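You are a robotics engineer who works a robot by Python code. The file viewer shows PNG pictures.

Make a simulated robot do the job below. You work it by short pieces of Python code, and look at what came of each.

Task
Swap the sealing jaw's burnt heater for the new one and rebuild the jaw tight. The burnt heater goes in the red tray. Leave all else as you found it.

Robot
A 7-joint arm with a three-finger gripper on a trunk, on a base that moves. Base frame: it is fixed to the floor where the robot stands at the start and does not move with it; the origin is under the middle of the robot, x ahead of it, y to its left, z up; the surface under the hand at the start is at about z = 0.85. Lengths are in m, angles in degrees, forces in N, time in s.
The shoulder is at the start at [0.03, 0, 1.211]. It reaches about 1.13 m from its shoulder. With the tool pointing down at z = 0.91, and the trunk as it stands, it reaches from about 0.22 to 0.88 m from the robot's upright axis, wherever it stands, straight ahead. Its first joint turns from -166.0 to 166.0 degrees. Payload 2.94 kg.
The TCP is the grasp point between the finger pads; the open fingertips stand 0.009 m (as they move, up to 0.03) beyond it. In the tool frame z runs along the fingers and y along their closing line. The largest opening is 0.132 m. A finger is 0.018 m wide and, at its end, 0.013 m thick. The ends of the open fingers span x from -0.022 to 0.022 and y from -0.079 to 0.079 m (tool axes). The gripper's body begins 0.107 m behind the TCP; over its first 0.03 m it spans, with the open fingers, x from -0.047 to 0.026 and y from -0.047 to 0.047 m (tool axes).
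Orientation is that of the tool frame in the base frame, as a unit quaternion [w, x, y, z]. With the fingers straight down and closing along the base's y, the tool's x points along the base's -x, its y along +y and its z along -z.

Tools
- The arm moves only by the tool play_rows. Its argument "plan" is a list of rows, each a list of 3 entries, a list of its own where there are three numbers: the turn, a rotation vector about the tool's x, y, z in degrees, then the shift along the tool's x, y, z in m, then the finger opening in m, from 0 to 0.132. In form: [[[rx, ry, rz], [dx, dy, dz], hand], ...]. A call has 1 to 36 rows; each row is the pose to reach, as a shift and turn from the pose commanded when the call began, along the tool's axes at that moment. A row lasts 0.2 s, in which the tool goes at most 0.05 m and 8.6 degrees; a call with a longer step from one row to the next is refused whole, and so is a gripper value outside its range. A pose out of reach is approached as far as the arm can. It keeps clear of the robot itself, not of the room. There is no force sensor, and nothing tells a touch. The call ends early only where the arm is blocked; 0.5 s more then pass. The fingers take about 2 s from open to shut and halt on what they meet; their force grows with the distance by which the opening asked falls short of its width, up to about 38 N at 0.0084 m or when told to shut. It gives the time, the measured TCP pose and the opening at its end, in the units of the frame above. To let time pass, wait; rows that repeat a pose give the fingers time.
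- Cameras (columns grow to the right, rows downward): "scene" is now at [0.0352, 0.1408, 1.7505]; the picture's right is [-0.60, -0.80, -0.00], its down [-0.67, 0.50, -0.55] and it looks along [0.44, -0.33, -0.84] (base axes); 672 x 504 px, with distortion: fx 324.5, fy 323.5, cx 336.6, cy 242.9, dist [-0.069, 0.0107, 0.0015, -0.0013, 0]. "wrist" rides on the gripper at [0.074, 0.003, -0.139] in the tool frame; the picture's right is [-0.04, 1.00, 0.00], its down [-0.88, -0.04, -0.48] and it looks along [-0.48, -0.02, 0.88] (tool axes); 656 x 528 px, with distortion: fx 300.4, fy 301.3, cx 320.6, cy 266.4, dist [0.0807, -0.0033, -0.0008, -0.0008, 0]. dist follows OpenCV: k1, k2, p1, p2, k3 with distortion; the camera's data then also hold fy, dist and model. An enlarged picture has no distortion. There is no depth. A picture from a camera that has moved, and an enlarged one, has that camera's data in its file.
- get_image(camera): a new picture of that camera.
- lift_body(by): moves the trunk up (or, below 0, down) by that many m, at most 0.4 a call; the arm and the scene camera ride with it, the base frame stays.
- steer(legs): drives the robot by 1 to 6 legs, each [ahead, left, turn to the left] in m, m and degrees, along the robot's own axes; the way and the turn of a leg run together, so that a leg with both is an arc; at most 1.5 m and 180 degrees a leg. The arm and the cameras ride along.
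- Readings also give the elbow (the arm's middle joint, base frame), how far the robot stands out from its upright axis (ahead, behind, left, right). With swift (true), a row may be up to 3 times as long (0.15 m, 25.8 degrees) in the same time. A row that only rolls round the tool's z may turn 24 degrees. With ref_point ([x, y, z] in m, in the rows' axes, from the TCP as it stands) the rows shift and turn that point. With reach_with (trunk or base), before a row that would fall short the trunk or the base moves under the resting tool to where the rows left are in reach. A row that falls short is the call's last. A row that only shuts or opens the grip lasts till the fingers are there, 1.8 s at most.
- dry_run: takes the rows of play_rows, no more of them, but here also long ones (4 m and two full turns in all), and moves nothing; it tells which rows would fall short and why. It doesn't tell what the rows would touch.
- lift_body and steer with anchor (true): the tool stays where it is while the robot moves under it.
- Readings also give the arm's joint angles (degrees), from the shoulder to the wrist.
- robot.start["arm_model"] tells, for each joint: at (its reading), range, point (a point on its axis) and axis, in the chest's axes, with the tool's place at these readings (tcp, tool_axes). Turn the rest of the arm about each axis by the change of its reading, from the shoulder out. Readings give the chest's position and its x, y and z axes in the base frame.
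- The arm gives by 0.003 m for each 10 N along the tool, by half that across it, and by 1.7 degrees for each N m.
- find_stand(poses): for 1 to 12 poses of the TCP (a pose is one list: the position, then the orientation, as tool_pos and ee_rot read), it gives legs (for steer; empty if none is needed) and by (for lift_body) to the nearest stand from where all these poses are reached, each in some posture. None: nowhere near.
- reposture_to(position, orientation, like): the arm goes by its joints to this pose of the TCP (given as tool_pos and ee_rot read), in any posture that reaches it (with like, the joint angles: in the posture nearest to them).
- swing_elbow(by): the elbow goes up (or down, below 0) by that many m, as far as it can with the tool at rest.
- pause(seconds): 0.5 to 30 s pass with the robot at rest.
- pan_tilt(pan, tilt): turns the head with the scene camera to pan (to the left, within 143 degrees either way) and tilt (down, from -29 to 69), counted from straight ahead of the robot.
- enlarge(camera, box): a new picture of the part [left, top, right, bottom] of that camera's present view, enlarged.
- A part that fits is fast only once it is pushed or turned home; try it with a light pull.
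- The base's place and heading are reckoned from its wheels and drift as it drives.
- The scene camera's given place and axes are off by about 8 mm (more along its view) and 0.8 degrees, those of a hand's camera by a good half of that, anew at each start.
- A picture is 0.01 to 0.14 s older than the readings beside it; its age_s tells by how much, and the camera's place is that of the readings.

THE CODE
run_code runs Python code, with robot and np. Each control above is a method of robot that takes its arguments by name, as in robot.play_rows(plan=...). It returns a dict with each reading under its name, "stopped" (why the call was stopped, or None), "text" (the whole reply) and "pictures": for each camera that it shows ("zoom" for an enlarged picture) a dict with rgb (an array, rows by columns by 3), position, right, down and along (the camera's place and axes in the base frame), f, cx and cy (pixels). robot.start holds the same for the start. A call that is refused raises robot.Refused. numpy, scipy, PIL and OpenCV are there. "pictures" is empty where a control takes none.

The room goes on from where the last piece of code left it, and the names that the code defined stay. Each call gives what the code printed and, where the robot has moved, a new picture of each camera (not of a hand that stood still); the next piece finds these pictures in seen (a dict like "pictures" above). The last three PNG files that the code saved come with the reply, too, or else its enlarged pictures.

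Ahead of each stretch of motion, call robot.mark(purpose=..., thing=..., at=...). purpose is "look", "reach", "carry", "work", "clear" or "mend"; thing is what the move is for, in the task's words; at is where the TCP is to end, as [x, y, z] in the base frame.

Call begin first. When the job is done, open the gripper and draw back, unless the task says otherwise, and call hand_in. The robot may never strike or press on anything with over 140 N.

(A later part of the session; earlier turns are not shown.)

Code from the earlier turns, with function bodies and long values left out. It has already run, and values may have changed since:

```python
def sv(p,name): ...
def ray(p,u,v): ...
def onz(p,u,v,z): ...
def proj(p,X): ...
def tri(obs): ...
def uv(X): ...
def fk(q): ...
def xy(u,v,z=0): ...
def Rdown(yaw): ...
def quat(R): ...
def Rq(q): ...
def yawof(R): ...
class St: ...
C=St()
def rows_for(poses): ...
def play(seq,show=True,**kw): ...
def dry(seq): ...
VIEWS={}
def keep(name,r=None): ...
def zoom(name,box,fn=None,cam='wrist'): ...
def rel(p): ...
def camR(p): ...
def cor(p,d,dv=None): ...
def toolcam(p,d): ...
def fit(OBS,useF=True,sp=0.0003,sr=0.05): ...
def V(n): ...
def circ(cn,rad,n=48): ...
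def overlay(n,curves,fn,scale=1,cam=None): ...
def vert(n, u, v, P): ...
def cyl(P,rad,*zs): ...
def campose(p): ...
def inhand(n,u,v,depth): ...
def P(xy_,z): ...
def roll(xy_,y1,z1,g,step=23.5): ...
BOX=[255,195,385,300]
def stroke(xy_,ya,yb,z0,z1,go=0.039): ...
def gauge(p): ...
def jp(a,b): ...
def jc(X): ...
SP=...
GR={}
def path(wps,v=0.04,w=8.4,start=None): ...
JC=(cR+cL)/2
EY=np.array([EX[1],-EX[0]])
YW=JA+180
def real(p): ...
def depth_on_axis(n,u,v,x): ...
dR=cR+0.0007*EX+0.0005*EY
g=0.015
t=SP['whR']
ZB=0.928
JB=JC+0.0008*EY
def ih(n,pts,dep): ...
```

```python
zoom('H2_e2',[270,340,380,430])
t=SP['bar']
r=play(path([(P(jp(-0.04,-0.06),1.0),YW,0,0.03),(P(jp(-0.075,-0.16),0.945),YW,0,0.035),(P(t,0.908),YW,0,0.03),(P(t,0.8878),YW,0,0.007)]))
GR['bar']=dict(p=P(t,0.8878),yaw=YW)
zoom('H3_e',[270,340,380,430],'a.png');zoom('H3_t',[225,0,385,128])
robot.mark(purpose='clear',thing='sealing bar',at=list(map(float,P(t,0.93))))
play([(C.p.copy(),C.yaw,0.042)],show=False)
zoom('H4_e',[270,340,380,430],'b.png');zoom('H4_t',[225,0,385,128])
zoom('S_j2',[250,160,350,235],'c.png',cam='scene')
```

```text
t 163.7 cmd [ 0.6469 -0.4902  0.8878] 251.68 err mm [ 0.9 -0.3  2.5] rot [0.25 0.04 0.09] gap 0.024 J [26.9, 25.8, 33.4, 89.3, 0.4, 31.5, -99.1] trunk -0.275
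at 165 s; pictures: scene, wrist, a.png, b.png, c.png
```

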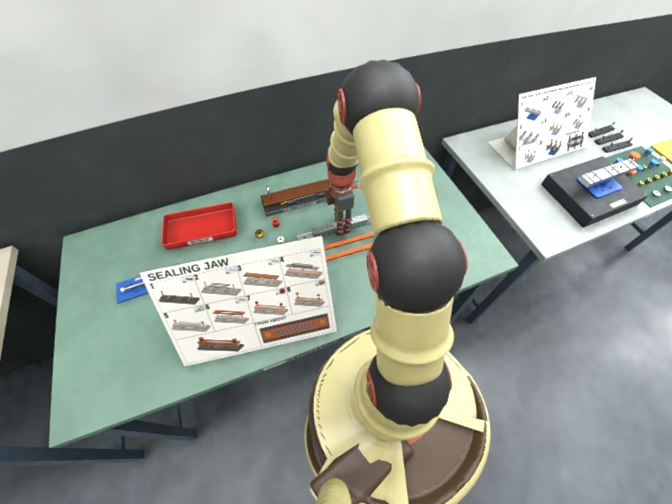

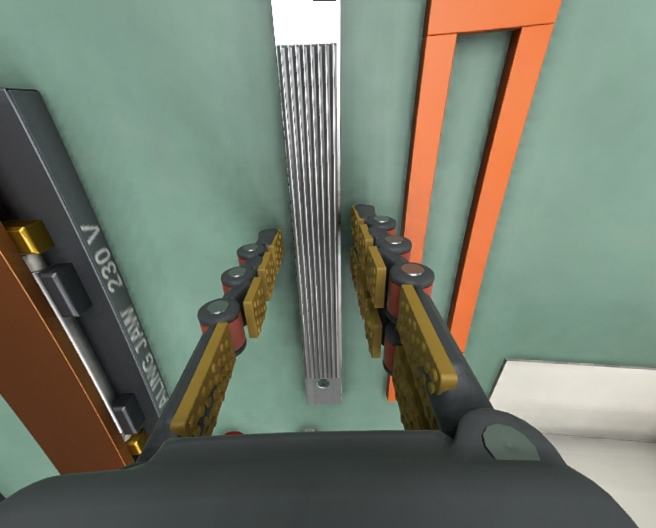

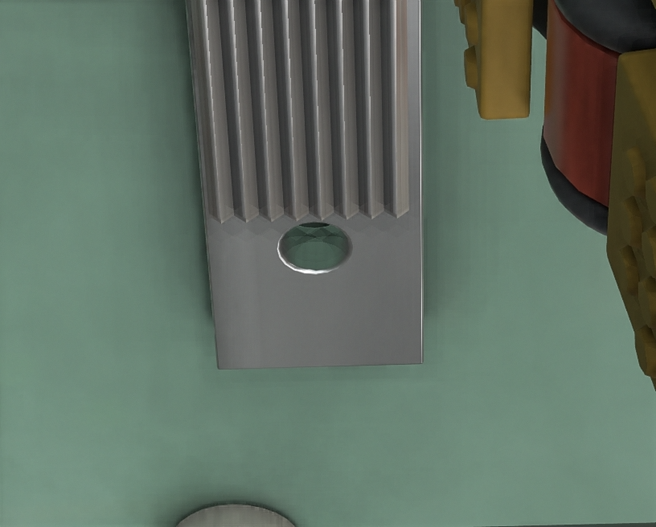

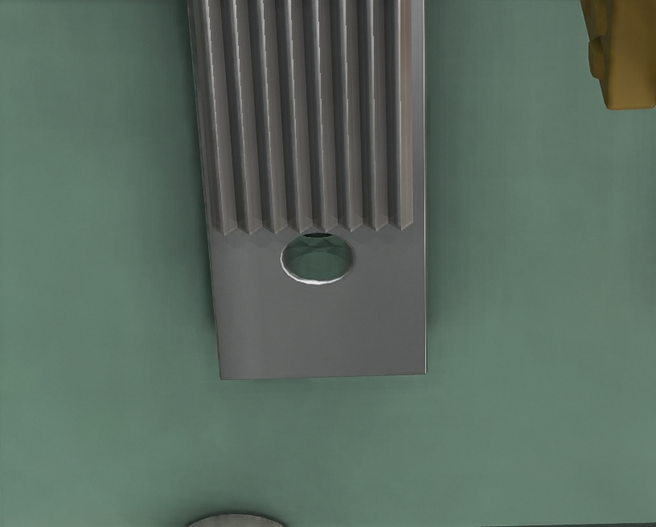

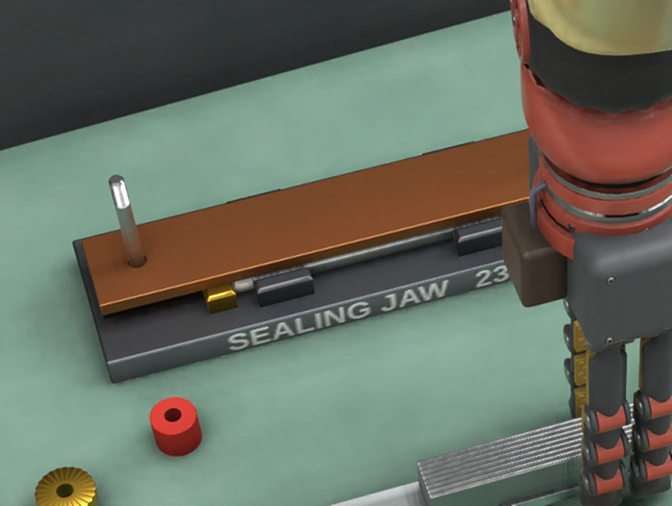

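```python
GR['bar']['p'][2]=0.8895
ZC=0.9104;YP=YW+0.2
robot.mark(purpose='reach',thing='copper plate',at=list(map(float,P(JB,ZC))))
r=play(path([(P(t,0.935),YW,0.044,0.02),(P(jp(-0.02,-0.04),0.955),YP,0.062),(P(JB,0.945),YP,0.064),(P(JB,ZC),YP,0.062,0.018)]))
keep('K0');zoom('K0_e',[270,340,380,430],'b.png');zoom('K0_t',[225,0,385,128],'c.png')
```

```text
t 167.6 cmd [ 0.8374 -0.4743  0.9104] 251.88 err mm [ 1.2 -1.3 -0.7] rot [ 0.21  0.29 -0.11] gap 0.0621 J [19.0, 46.9, 20.6, 61.6, 0.0, 50.9, -91.0] trunk -0.275
at 168 s; pictures: scene, wrist, b.png, c.png
```

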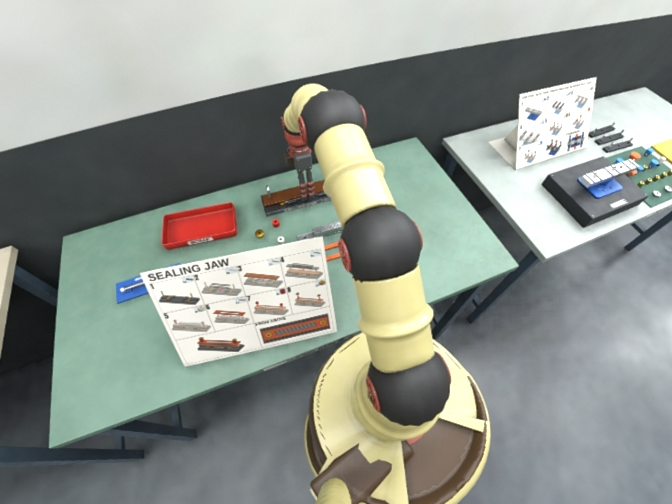

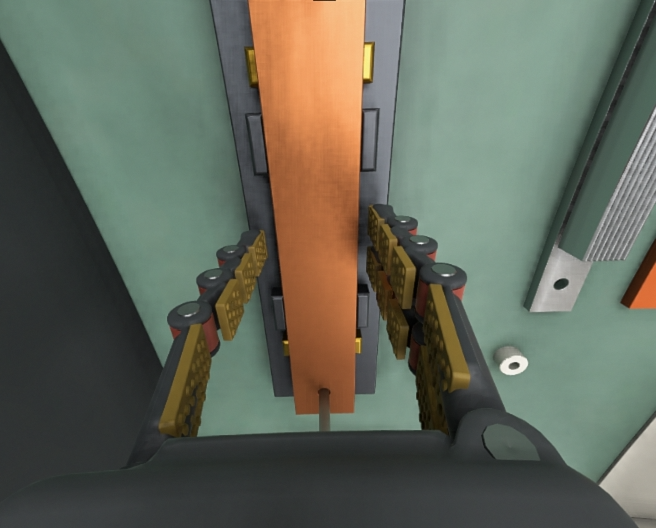

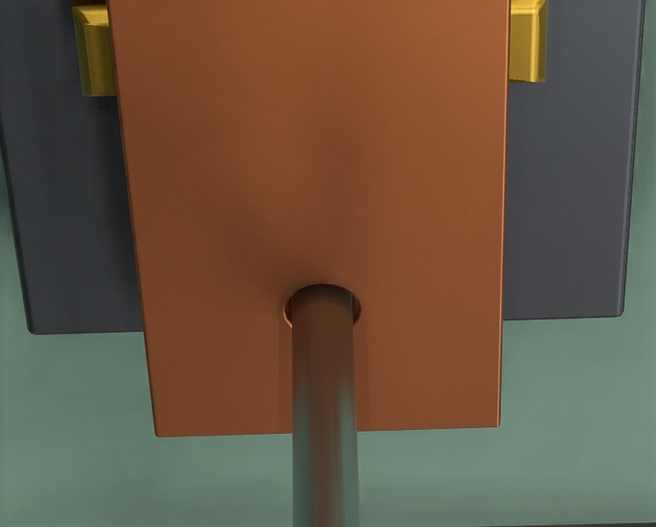

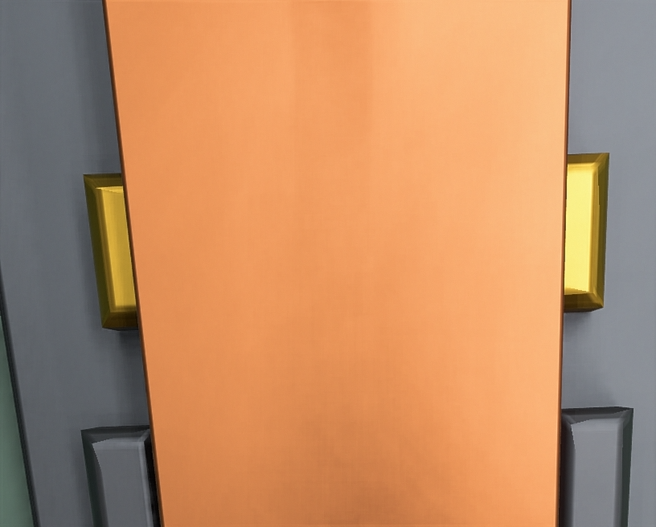

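```python
r=play([(P(JB,ZC),YP,0.0)])
zoom('K1_e',[270,340,380,430],'a.png');zoom('K1_t',[225,0,385,128])
robot.mark(purpose='carry',thing='copper plate',at=list(map(float,P(SP['cu'],0.88))))
r=play(path([(P(JB,0.997),YP,0,0.014)]))
keep('K2');zoom('K2_e',[270,340,380,430],'b.png');zoom('K2_t',[225,0,385,128],'c.png')
```

```text
t 168.8 cmd [ 0.8374 -0.4743  0.9104] 251.88 err mm [ 0.8 -1.2  0.1] rot [-0.07  0.09 -0.02] gap 0.0476 J [19.0, 46.6, 20.8, 61.9, 0.1, 50.5, -90.9] trunk -0.275
t 170.9 cmd [ 0.8374 -0.4743  0.997 ] 251.88 err mm [ 1.  -1.5 -0.7] rot [ 0.03  0.16 -0.02] gap 0.0476 J [19.1, 40.7, 18.5, 63.5, 0.0, 57.0, -91.0] trunk -0.275
at 171 s; pictures: scene, wrist, a.png, b.png, c.png
```

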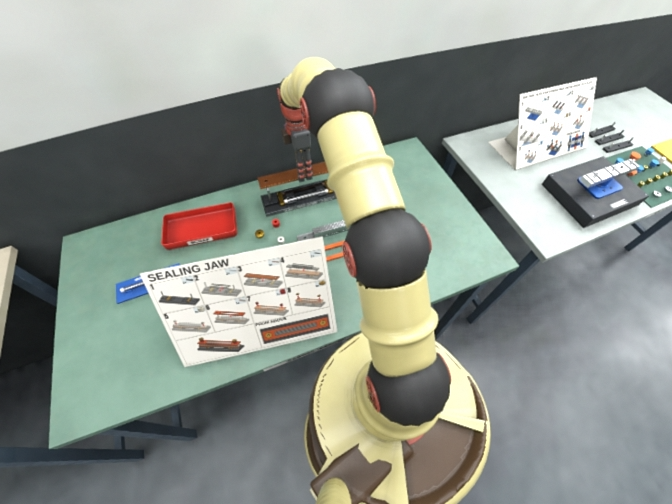

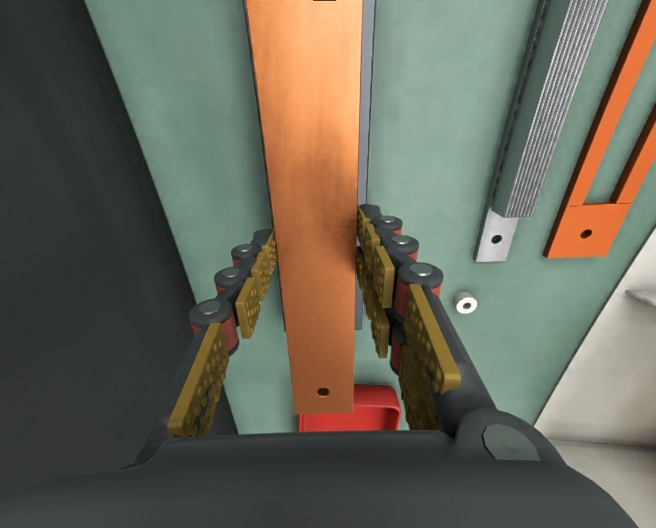

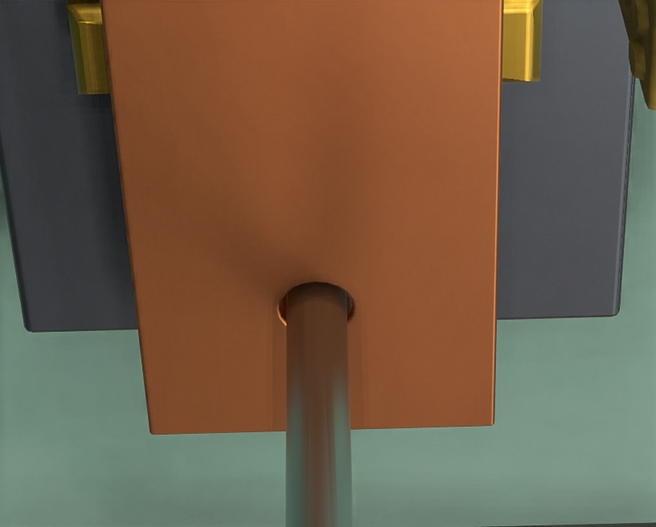

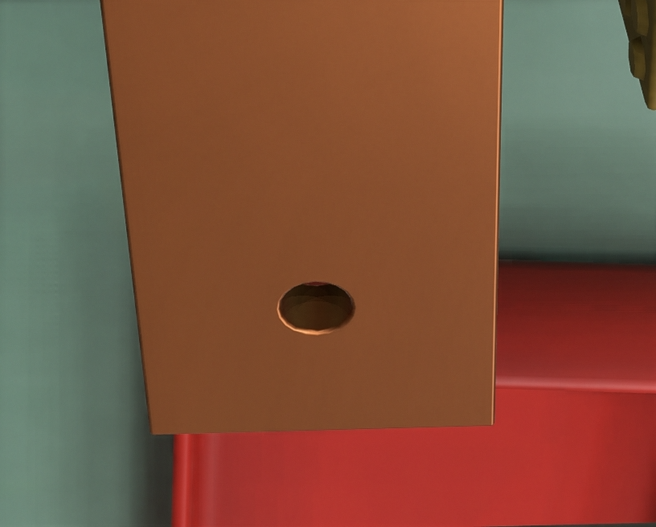

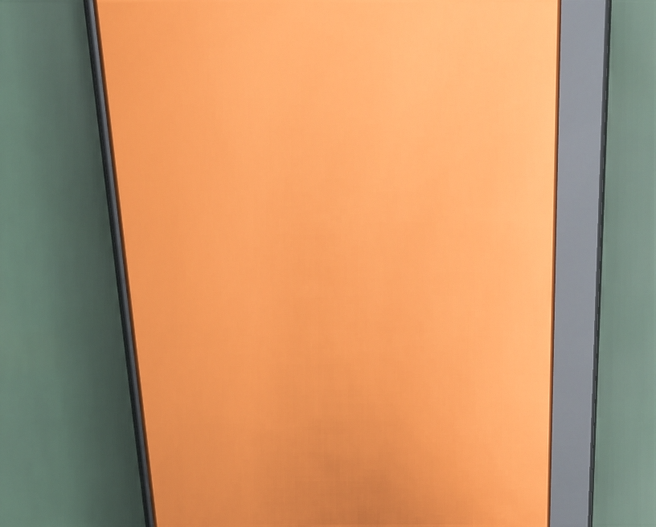

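```python
t=SP['cu']
r=play(path([(P(jp(-0.03,-0.04),0.992),YP,0,0.025),(P(jp(-0.072,-0.096),0.945),YP,0,0.03),(P(t,0.90),YP,0,0.03),(P(t,0.8803),YP,0,0.007)]))
GR['cu']=dict(p=P(t,0.8803),yaw=YP)
zoom('K3_e',[270,340,380,430],'a.png');zoom('K3_t',[225,0,385,128])
robot.mark(purpose='clear',thing='copper plate',at=list(map(float,P(t,0.92))))
play([(C.p.copy(),C.yaw,0.060)],show=False)
keep('K4');zoom('K4_e',[270,340,380,430],'b.png');zoom('K4_t',[225,0,385,128])
zoom('S_j3',[250,160,350,235],'c.png',cam='scene')
```

```text
t 173.5 cmd [ 0.7181 -0.5138  0.8803] 251.88 err mm [ 2.  -1.4 -0.3] rot [ 0.03  0.16 -0.02] gap 0.0476 J [25.9, 35.1, 29.5, 77.4, 0.0, 37.9, -97.8] trunk -0.275
at 174 s; pictures: scene, wrist, a.png, b.png, c.png
```

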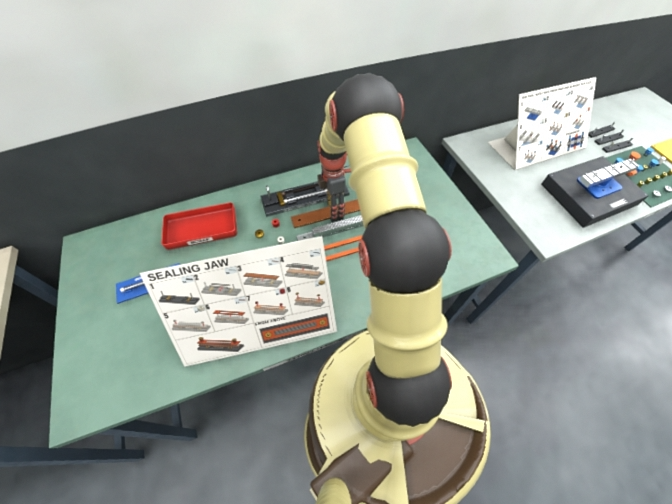

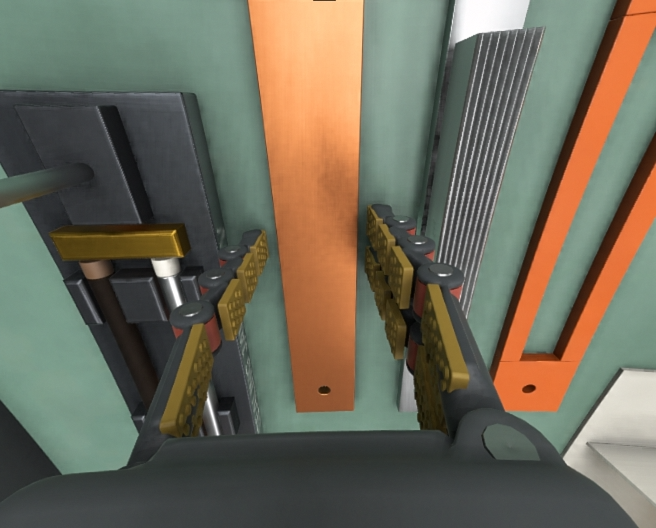

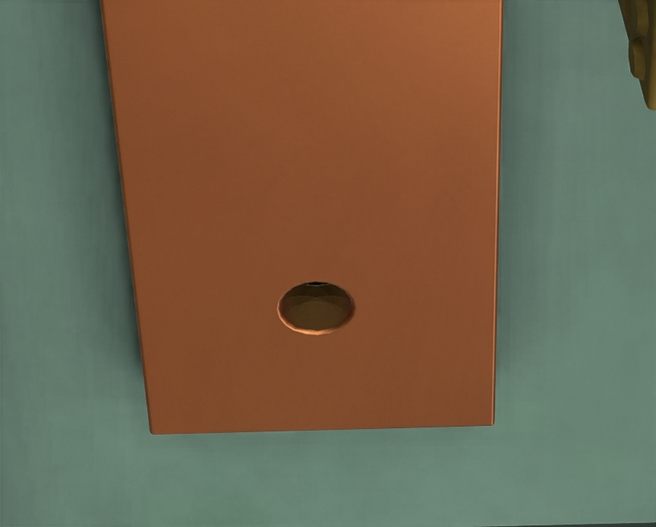

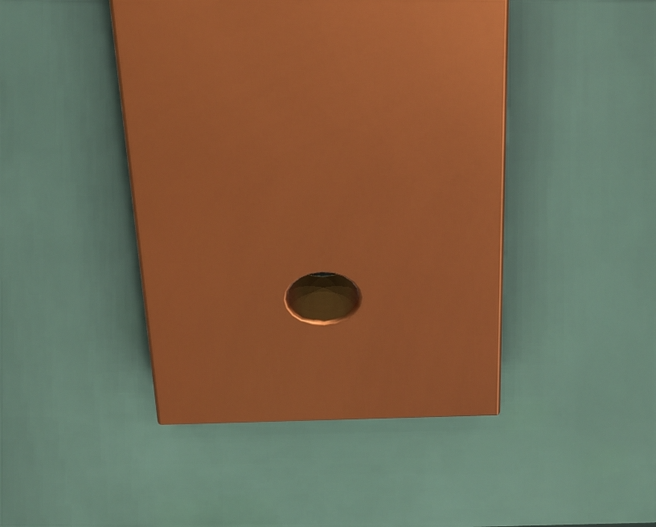

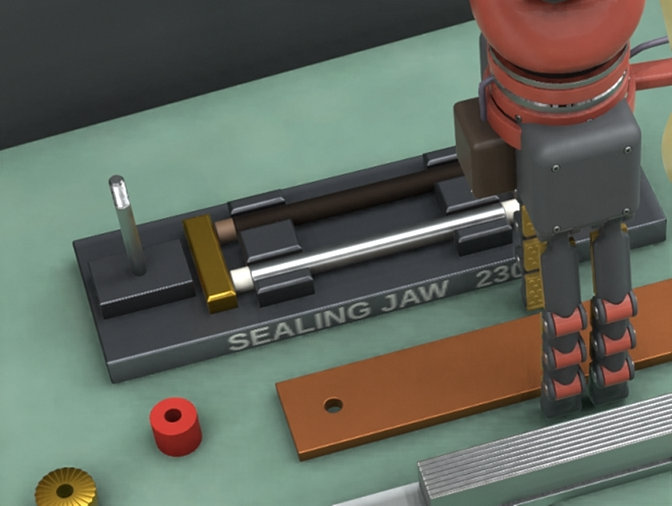

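```python
GR['cu']['p'][2]=0.8787
zoom('K4_j',[30,200,230,360],'c.png')
hb=jp(0,0.019)
robot.mark(purpose='reach',thing='burnt heater',at=list(map(float,P(hb,0.90))))
r=play(path([(P(t,0.915),YP,0.060,0.02),(P(jp(-0.02,-0.03),0.955),YP,0.04),(P(hb,0.945),YP,0.026)]))
keep('M0');zoom('M0_t',[235,30,415,175],'a.png');zoom('M0_e',[270,280,390,400],'b.png')
```

```text
t 176.3 cmd [ 0.8547 -0.48    0.945 ] 251.88 err mm [ 2.5 -1.4  1. ] rot [ 0.25  0.04 -0.27] gap 0.0254 J [19.1, 47.4, 18.4, 58.4, 0.3, 55.6, -91.0] trunk -0.275
at 176 s; pictures: scene, wrist, c.png, a.png, b.png
```

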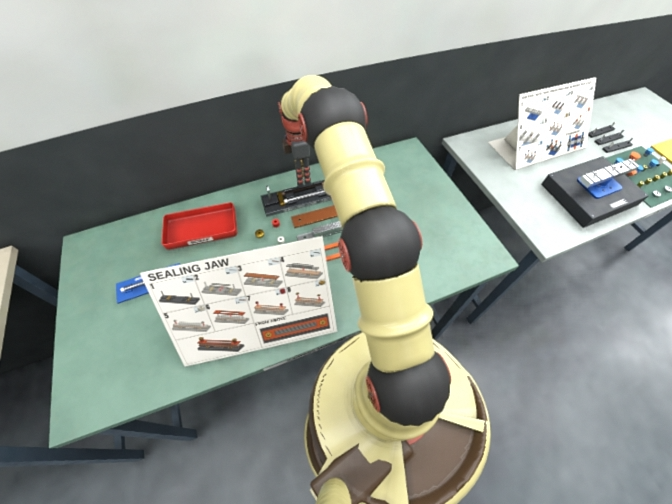

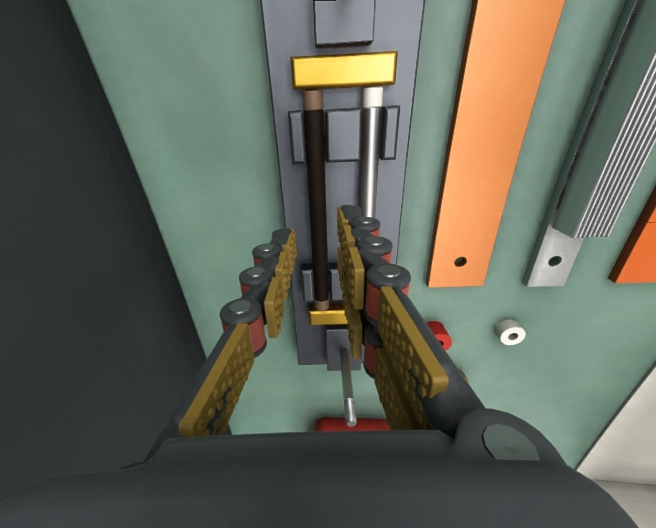

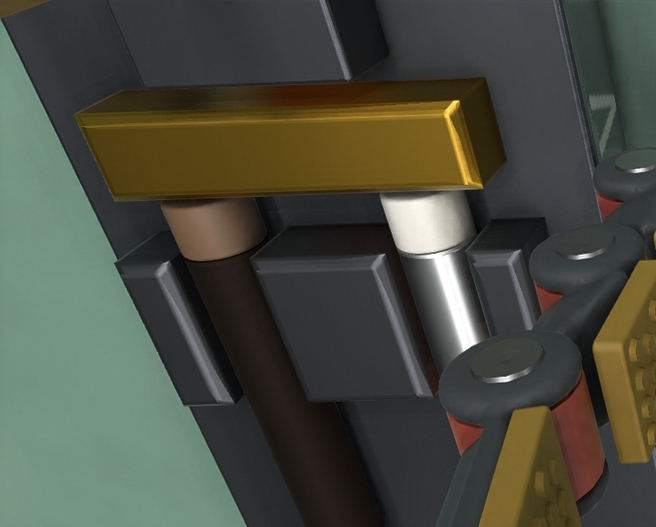

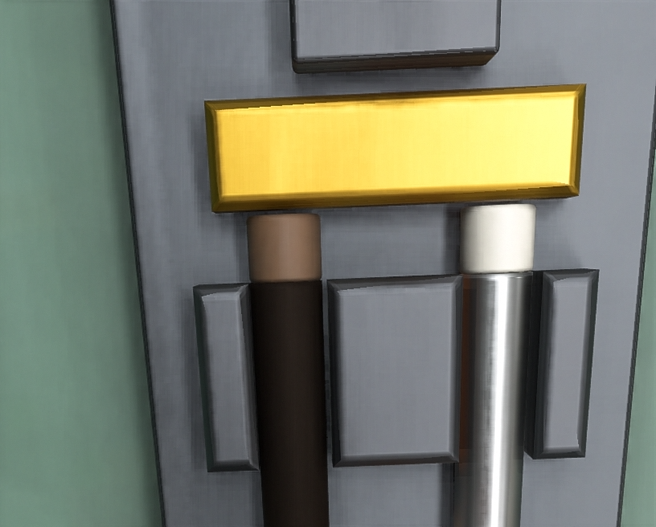

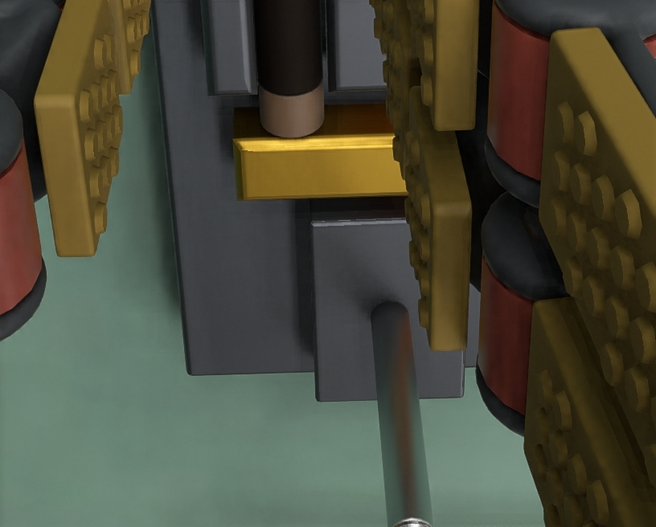

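```python
print('base',ih('M0_e',[(187,374)],0.0793),ih('M0_t',[(111,0),(162,526),(620,526)],0.0793))
print('burnt',ih('M0_t',[(248,216),(320,214),(251,282),(322,279),(263,526),(327,526)],0.073),ih('M0_e',[(259,108),(324,106)],0.073))
print('burnt far end top',ih('M0_e',[(292,137)],0.0675),'joint top',ih('M0_e',[(292,96)],0.0675))
print('good',ih('M0_t',[(463,207),(535,204),(456,526),(520,526)],0.073))
for dep in (0.0675,0.070): print('brass',dep,ih('M0_t',[(213,212),(579,197),(204,101),(586,84)],dep),ih('M0_e',[(235,139),(238,199)],dep),'blocks',ih('M0_t',[(194,286),(249,284),(328,280),(461,275),(334,466)],dep))
for nm,o in dict(brassFL=[('M0_t',204,101),('K4_j',77,114)],brassFR=[('M0_t',586,84),('K4_j',458,100)],blk=[('M0_t',328,280),('K4_j',251,259)],blk2=[('M0_t',194,286),('K4_j',116,263)],blk3=[('M0_t',334,466),('K4_j',307,402)],ped=[('M0_t',499,50),('K4_j',347,80)]).items():
    X,e=tri([(V(a),u,v) for a,u,v in o]);print(nm,jc(X),X[2],e)
print('blue',[jc(onz(V('L2_h'),u,v,z)) for u,v,z in [(163,227,.85),(309,410,.85),(131,374,.866),(131,374,.868)]],vert('L2_h',293,429,onz(V('L2_h'),309,410,.85)))
print(jc([0.8654,0.1851]),jc([0.8392,0.2117]),jc([0.9081,0.1952]),jc([1.0426,-0.0295]),jc([0.955,-0.245]))
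```

```text
base [[-153.4  -25.9   79.3]] [[110.1 -25.6  79.3]
 [ 27.7 -25.8  79.3]
 [ 24.4  63.1  79.3]]
burnt [[79.2 -5.4 73. ]
 [79.1  6.6 73. ]
 [69.4 -5.5 73. ]
 [69.4  6.6 73. ]
 [28.3 -5.9 73. ]
 [27.9  6.2 73. ]] [[-77.1  -6.   73. ]
 [-77.1   6.5  73. ]]
burnt far end top [[-80.2   0.2  67.5]] joint top [[-70.8   0.6  67.5]]
good [[79.2 30.5 73. ]
 [79.1 42.4 73. ]
 [26.9 30.5 73. ]
 [26.5 42.6 73. ]]
brass 0.0675 [[ 79.9 -10.8  67.5]
 [ 79.7  48.5  67.5]
 [ 94.9 -11.   67.5]
 [ 94.9  48.4  67.5]] [[-80.2 -10.6  67.5]
 [-94.7 -10.8  67.5]] blocks [[ 69.3 -14.8  67.5]
 [ 69.2  -5.6  67.5]
 [ 69.3   7.6  67.5]
 [ 69.2  29.7  67.5]
 [ 39.6   7.7  67.5]]
brass 0.07 [[ 80.  -11.   70. ]
 [ 79.8  49.   70. ]
 [ 95.2 -11.2  70. ]
 [ 95.1  49.   70. ]] [[-82.1 -10.8  70. ]
 [-96.7 -11.   70. ]] blocks [[ 69.2 -15.   70. ]
 [ 69.2  -5.7  70. ]
 [ 69.3   7.6  70. ]
 [ 69.2  30.   70. ]
 [ 39.2   7.8  70. ]]
brassFL [-0.0948  0.0295] 0.8755755535096598 [np.float64(0.00022273311577472262), np.float64(0.00022273311577489333)]
brassFR [-0.0948 -0.0303] 0.8759039962909095 [np.float64(0.00040219736604144544), np.float64(0.00040219736604135545)]
blk [-0.0689  0.0108] 0.8770286862500886 [np.float64(0.000137236353895762), np.float64(0.000137236353895847)]
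blk2 [-0.0689  0.0333] 0.8770854766750208 [np.float64(0.00023278714344391626), np.float64(0.00023278714344390417)]
blk3 [-0.0393  0.0108] 0.8776026274160619 [np.float64(0.0003457848011895531), np.float64(0.0003457848011895055)]
ped [-0.0995 -0.016 ] 0.8786343975410744 [np.float64(0.0005477043641256421), np.float64(0.0005477043641253753)]
blue [array([ 0.4572, -0.1411]), array([ 0.4527, -0.2089]), array([ 0.4709, -0.1744]), array([ 0.468 , -0.1724])] (np.float64(0.8562), np.float64(0.1))
[ 0.6357 -0.1808] [ 0.6527 -0.2141] [ 0.6587 -0.1435] [0.4877 0.0548] [0.2556 0.0394]
at 176 s; pictures: none, as the robot has not moved
```

```python
hb=jp(0,0.0186);ZH=0.8968
r=play(path([(P(hb,ZH),YP,0.023,0.016)])+[(P(hb,ZH),YP,0.0)])
HT=[245,10,405,139];HE=[270,290,380,379]
keep('M1');zoom('M1_t',HT,'a.png');zoom('M1_e',HE,'b.png');zoom('M1_z',BOX)
robot.mark(purpose='carry',thing='burnt heater',at=list(map(float,P(jp(0.368,-0.022),0.885))))
r=play(path([(P(hb,ZH+0.02),YP,0,0.006)]))
zoom('M2_t',HT,'c.png');zoom('M2_e',HE)
```

```text
t 178.7 cmd [ 0.8543 -0.4799  0.8968] 251.88 err mm [-0.4 -1.8  0.3] rot [ 0.09  0.07 -0.18] gap 0.0122 J [19.0, 50.3, 19.8, 57.7, 0.1, 51.9, -90.9] trunk -0.275
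t 180.0 cmd [ 0.8543 -0.4799  0.9168] 251.88 err mm [ 1.9 -2.8  0.8] rot [ 0.09  0.07 -0.18] gap 0.0122 J [19.1, 48.9, 19.3, 58.1, 0.1, 53.4, -91.0] trunk -0.275
at 180 s; pictures: scene, wrist, a.png, b.png, c.png
```

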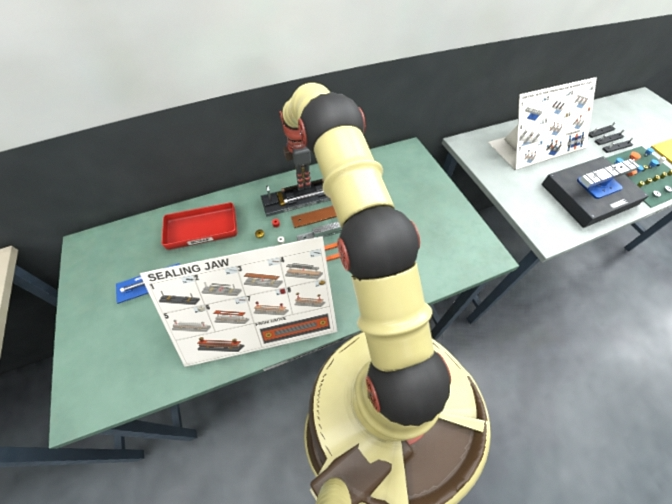

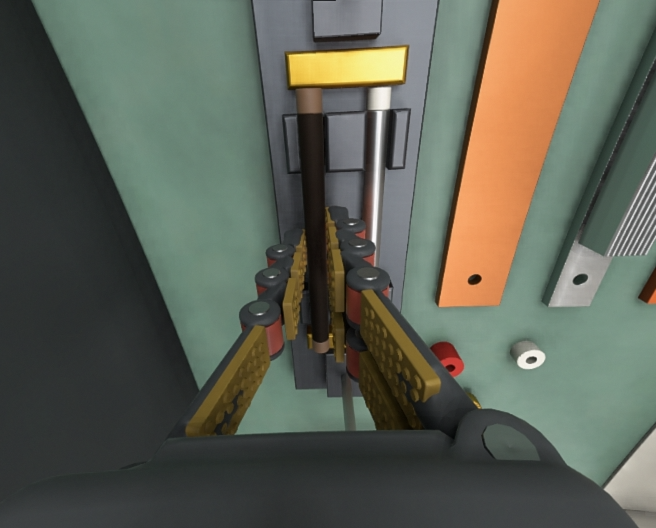

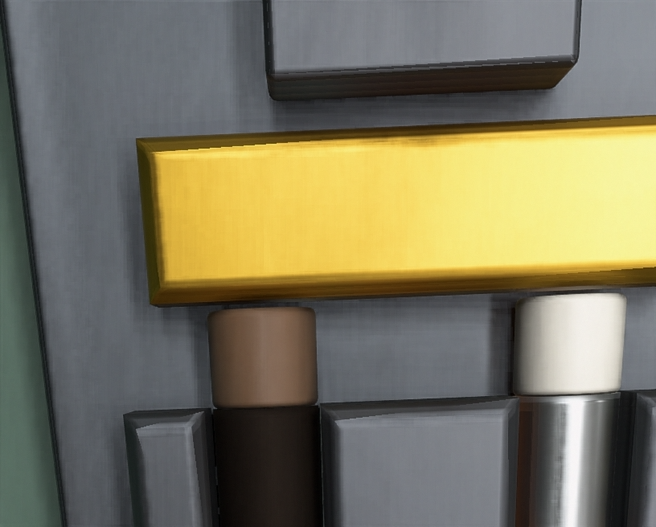

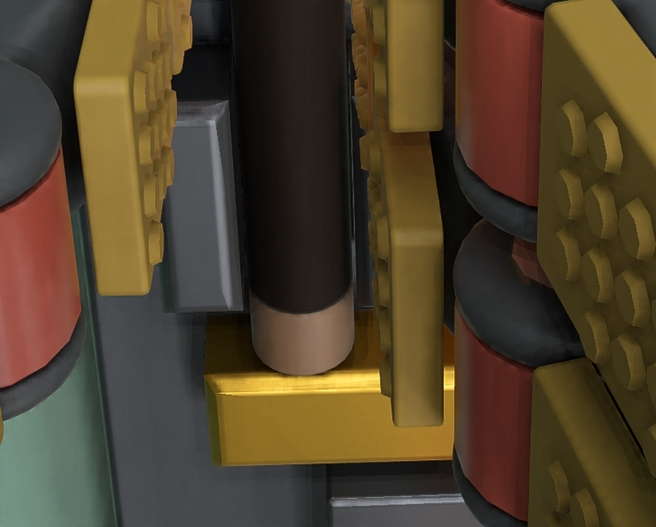

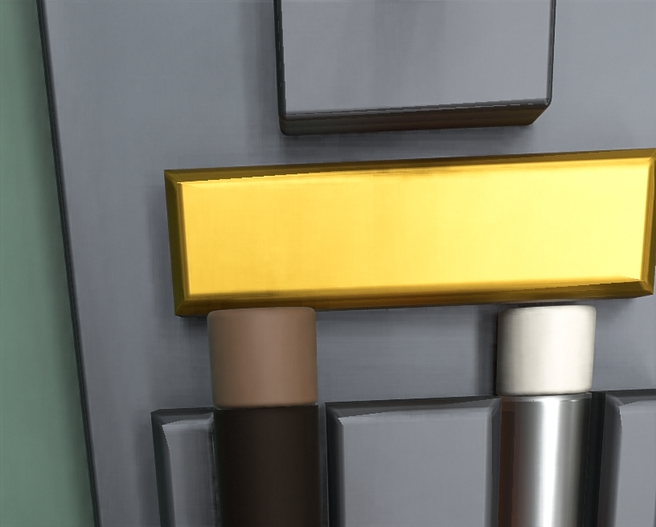

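```python
t=jp(0.372,-0.02);YT=248
r=play(path([(P(jp(0.01,0.018),0.985),YP,0,0.035),(P(jp(0.07,0.012),1.003),YP,0),(P(jp(0.26,-0.01),1.0),250,0),(P(jp(0.365,-0.02),0.96),YT,0),(P(t,0.905),YT,0,0.03),(P(t,0.884),YT,0,0.008)]))
keep('T0');zoom('T0_t',HT,'a.png')
```

```text
t 184.6 cmd [ 0.9346 -0.1146  0.884 ] 248.0 err mm [ 2.  -1.3  0.3] rot [ 0.1   0.06 -0.02] gap 0.012 J [-8.5, 60.4, 14.7, 46.1, 0.1, 58.4, -59.7] trunk -0.275
at 185 s; pictures: scene, wrist, a.png
```

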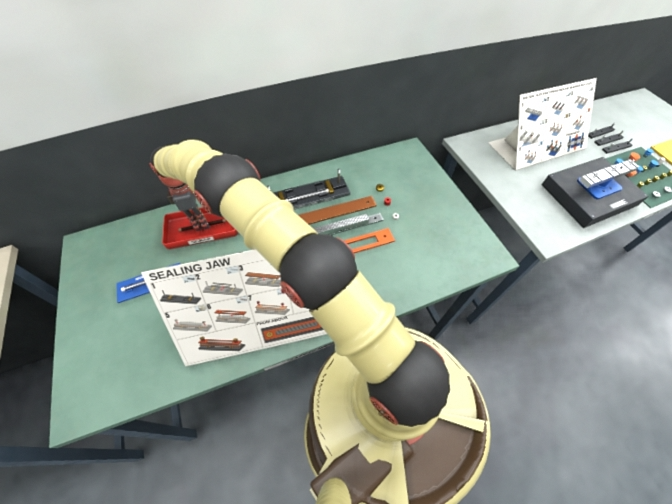

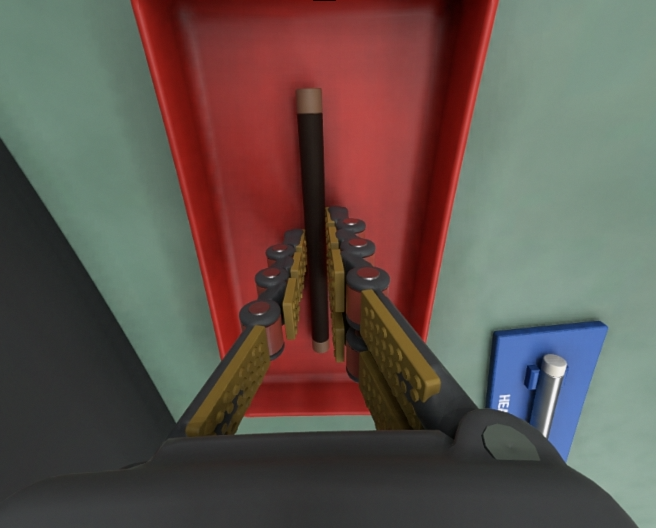

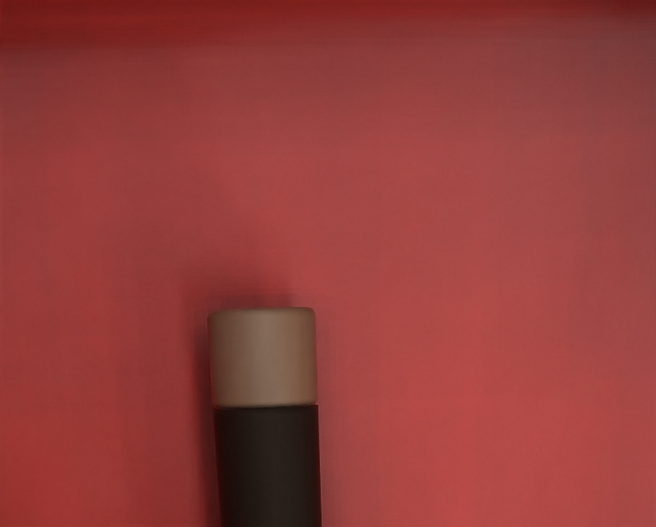

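```python
robot.mark(purpose='clear',thing='burnt heater',at=list(map(float,P(t,0.95))))
play([(C.p.copy(),C.yaw,0.026)],show=False)
zoom('T1_t',HT,'a.png');zoom('T1_h',[480,310,620,440],'c.png')
hn=jp(0.552,-0.177);YN=253.7
robot.mark(purpose='reach',thing='new heater',at=list(map(float,P(hn,0.89))))
r=play(path([(P(t,0.94),YT,0.026,0.025),(P(jp(0.43,-0.07),0.965),250,0.028),(P(hn,0.94),YN,0.028)]))
keep('Q0');zoom('Q0_t',HT,'b.png');zoom('Q0_e',HE)
```

```text
t 188.1 cmd [0.8421 0.1056 0.94  ] 253.7 err mm [ 0.5 -0.9 -2.1] rot [ 0.    0.   -0.12] gap 0.028 J [-25.9, 51.2, 17.0, 53.6, 0.1, 57.8, -47.9] trunk -0.275
at 188 s; pictures: scene, wrist, a.png, c.png, b.png
```

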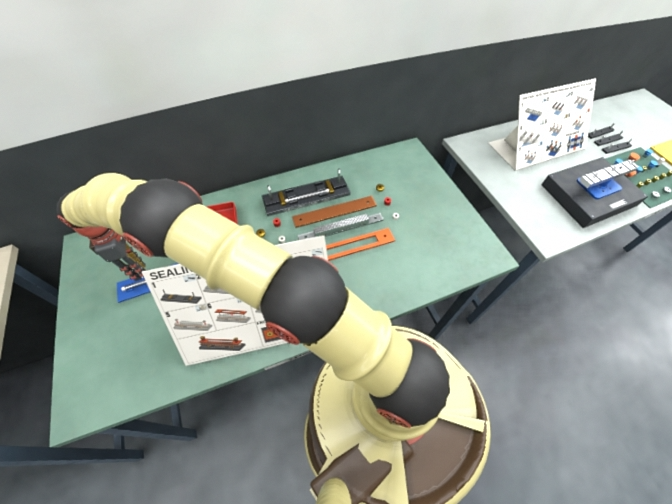

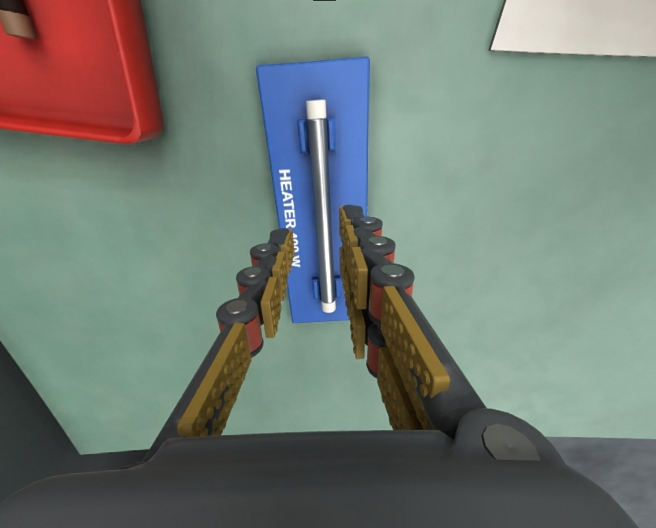

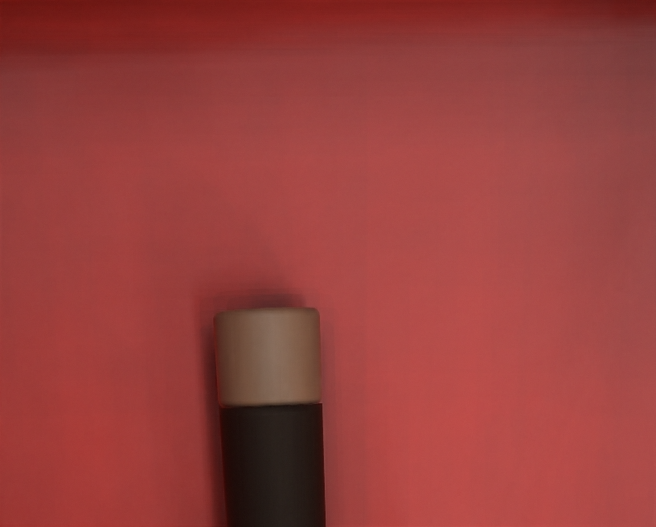

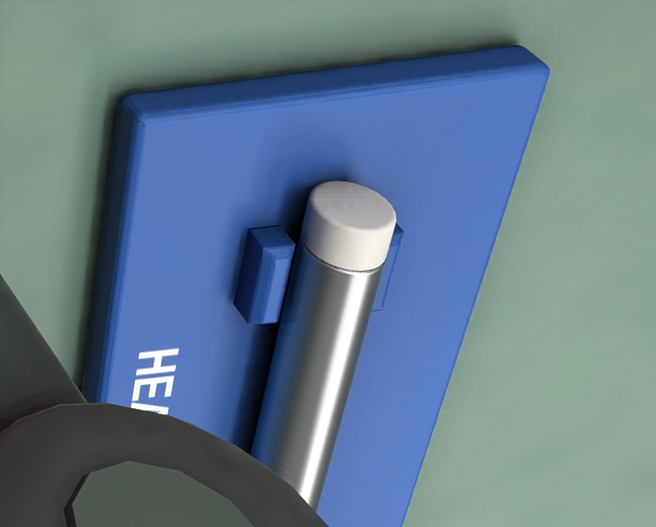

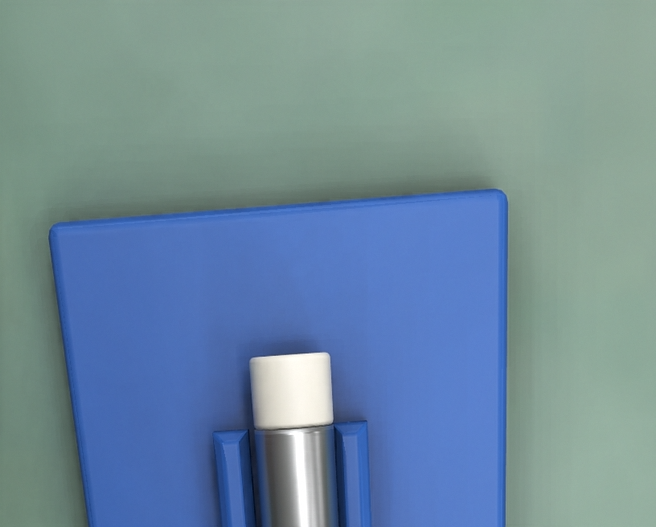

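```python
sv(VIEWS['Q0_e'],'a.png')
print('ref near',ih('M1_t',[(262,307),(266,406)],0.0191),ih('M1_t',[(208,330),(316,328),(219,526),(321,526)],0.0251))
print('ref far',ih('M1_e',[(303,375),(302,313)],0.0191),ih('M1_e',[(251,305),(355,303)],0.0251))
X,e=tri([(V('T1_h'),353,205),(V('Q0_t'),290,354)]);print(X,e,real(VIEWS['Q0'])[0])
X,e=tri([(V('T1_h'),248,228),(V('Q0_t'),214,432)]);print(X,e)
```

```text
ref near [[78.9  0.  19.1]
 [69.1 -0.1 19.1]] [[77.  -6.5 25.1]
 [76.7  5.9 25.1]
 [56.  -6.8 25.1]
 [55.5  5.8 25.1]]
ref far [[-80.9  -0.7  19.1]
 [-71.2  -0.4  19.1]] [[-75.2  -6.7  25.1]
 [-75.3   5.8  25.1]]
[0.8181 0.0353 0.8616] [np.float64(0.00025609267995373625), np.float64(0.00025609267995395715)] [0.8418 0.1053 0.938 ]
[0.8332 0.0418 0.8551] [np.float64(0.00013652224587166808), np.float64(0.00013652224587156224)]
at 188 s; pictures: a.png
```

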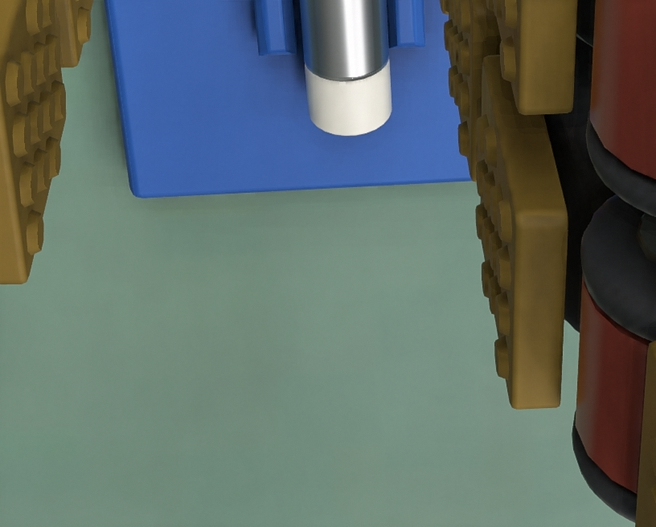

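```python
for dep in (0.069,0.070,0.071,0.072,0.073):
    a=ih('Q0_t',[(290.5,354),(293.5,427)],dep);b=ih('Q0_e',[(350,135.5),(348,80.5)],dep)
    sa=ih('Q0_t',[(252,390),(332,388)],dep+.006);sb=ih('Q0_e',[(307,85),(391,83)],dep+.006)
    print(dep,a[:,0]-b[:,0],(a[:,0]+b[:,0])/2,'y near',sa[:,1],'far',sb[:,1])
```

```text
0.069 [157.8 138.5] [-4.5  -4.55] y near [-3.9  8.3] far [ 0.  12.2]
0.07 [158.5 139.1] [-4.85 -4.95] y near [-4.   8.3] far [-0.  12.3]
0.071 [159.3 139.8] [-5.25 -5.3 ] y near [-4.   8.3] far [-0.  12.3]
0.072 [160.  140.5] [-5.6  -5.65] y near [-4.1  8.3] far [-0.1 12.3]
0.073 [160.8 141.1] [-6.   -6.05] y near [-4.1  8.3] far [-0.1 12.4]
at 188 s; pictures: none, as the robot has not moved
```

```python
pn=C.p+C.R@np.array([-0.00455,0.00445,0.0523]);YN=255.25;print(pn)
r=play(path([(P(pn,0.915),YN,0.025,0.018),(pn,YN,0.023,0.012)])+[(pn,YN,0.0)])
keep('Q1');zoom('Q1_t',HT,'a.png');zoom('Q1_e',HE,'b.png');zoom('Q1_z',BOX,'c.png')
```

```text
[0.8391 0.1112 0.8877]
t 190.5 cmd [0.8391 0.1112 0.8877] 255.25 err mm [ 1.6 -1.3  2.5] rot [-0.05  0.25  0.05] gap 0.0126 J [-26.3, 55.0, 17.9, 52.0, 0.2, 55.0, -49.2] trunk -0.275
at 191 s; pictures: scene, wrist, a.png, b.png, c.png
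```

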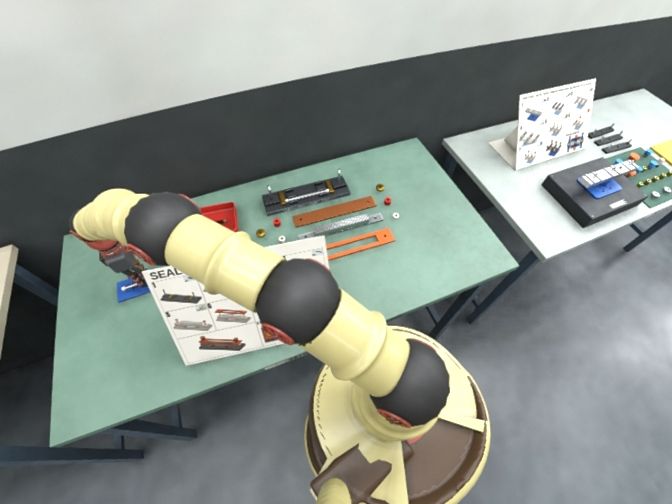

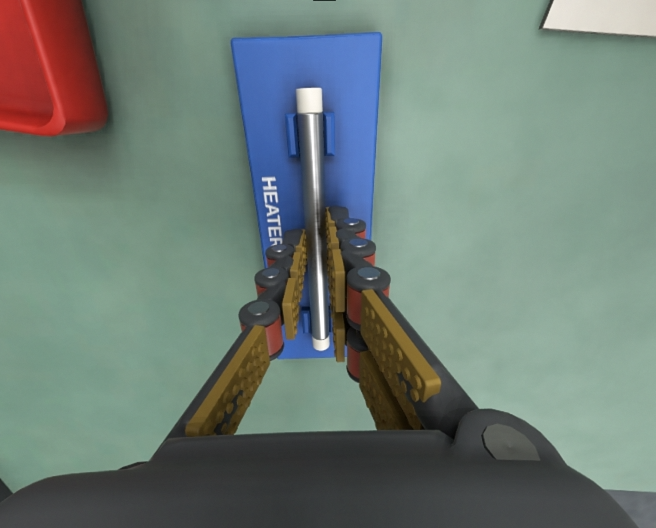

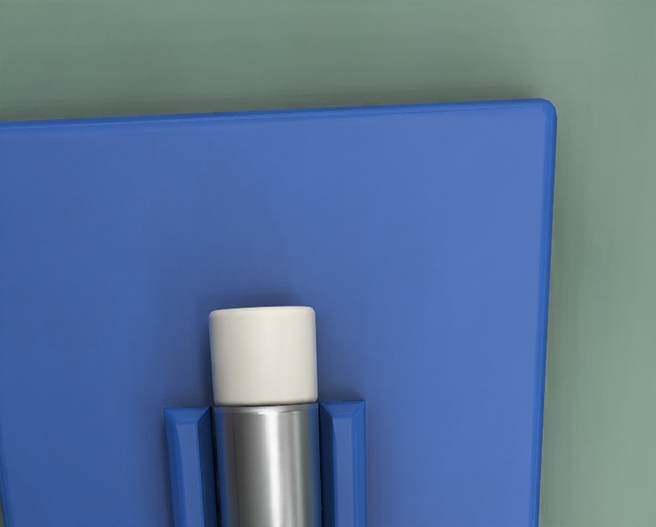

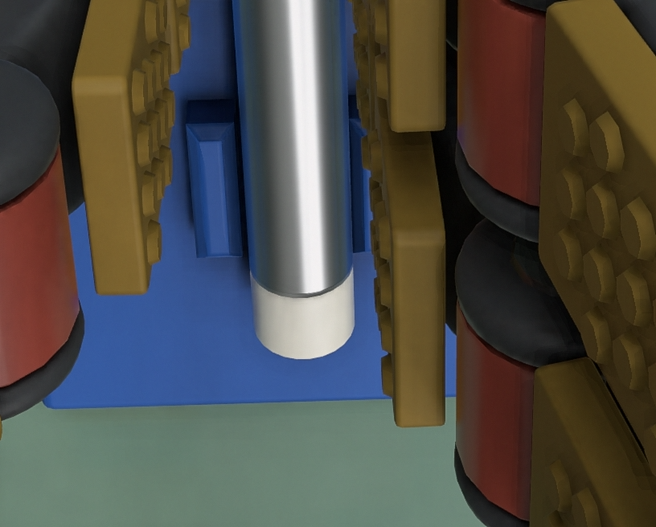

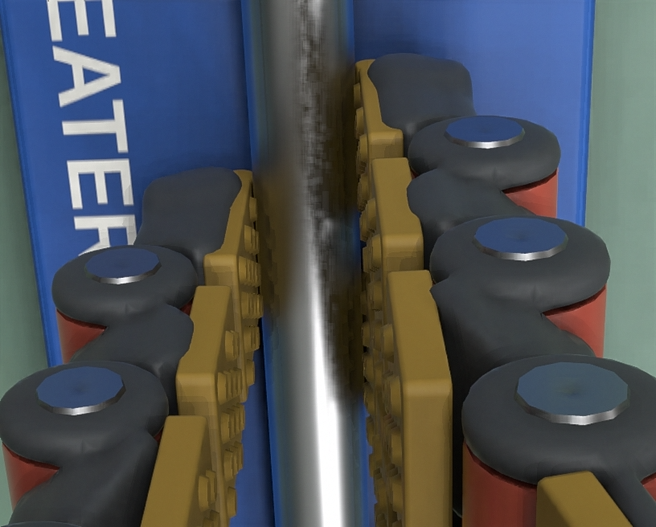

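```python
robot.mark(purpose='mend',thing='new heater',at=list(map(float,pn-[0,0,0.0026])))
pn2=pn-[0,0,0.0026]
r=play([(pn,YN,0.019),(pn2,YN,0.019),(pn2,YN,0.019),(pn2,YN,0.0)])
keep('Q2');zoom('Q2_t',HT,'a.png');zoom('Q2_e',HE,'b.png')
```

```text
t 192.9 cmd [0.8391 0.1112 0.8851] 255.25 err mm [ 1.1 -1.9  1.2] rot [ 0.09  0.07 -0.04] gap 0.0122 J [-26.3, 55.2, 17.9, 51.9, 0.1, 54.7, -49.1] trunk -0.275
at 193 s; pictures: scene, wrist, a.png, b.png
```

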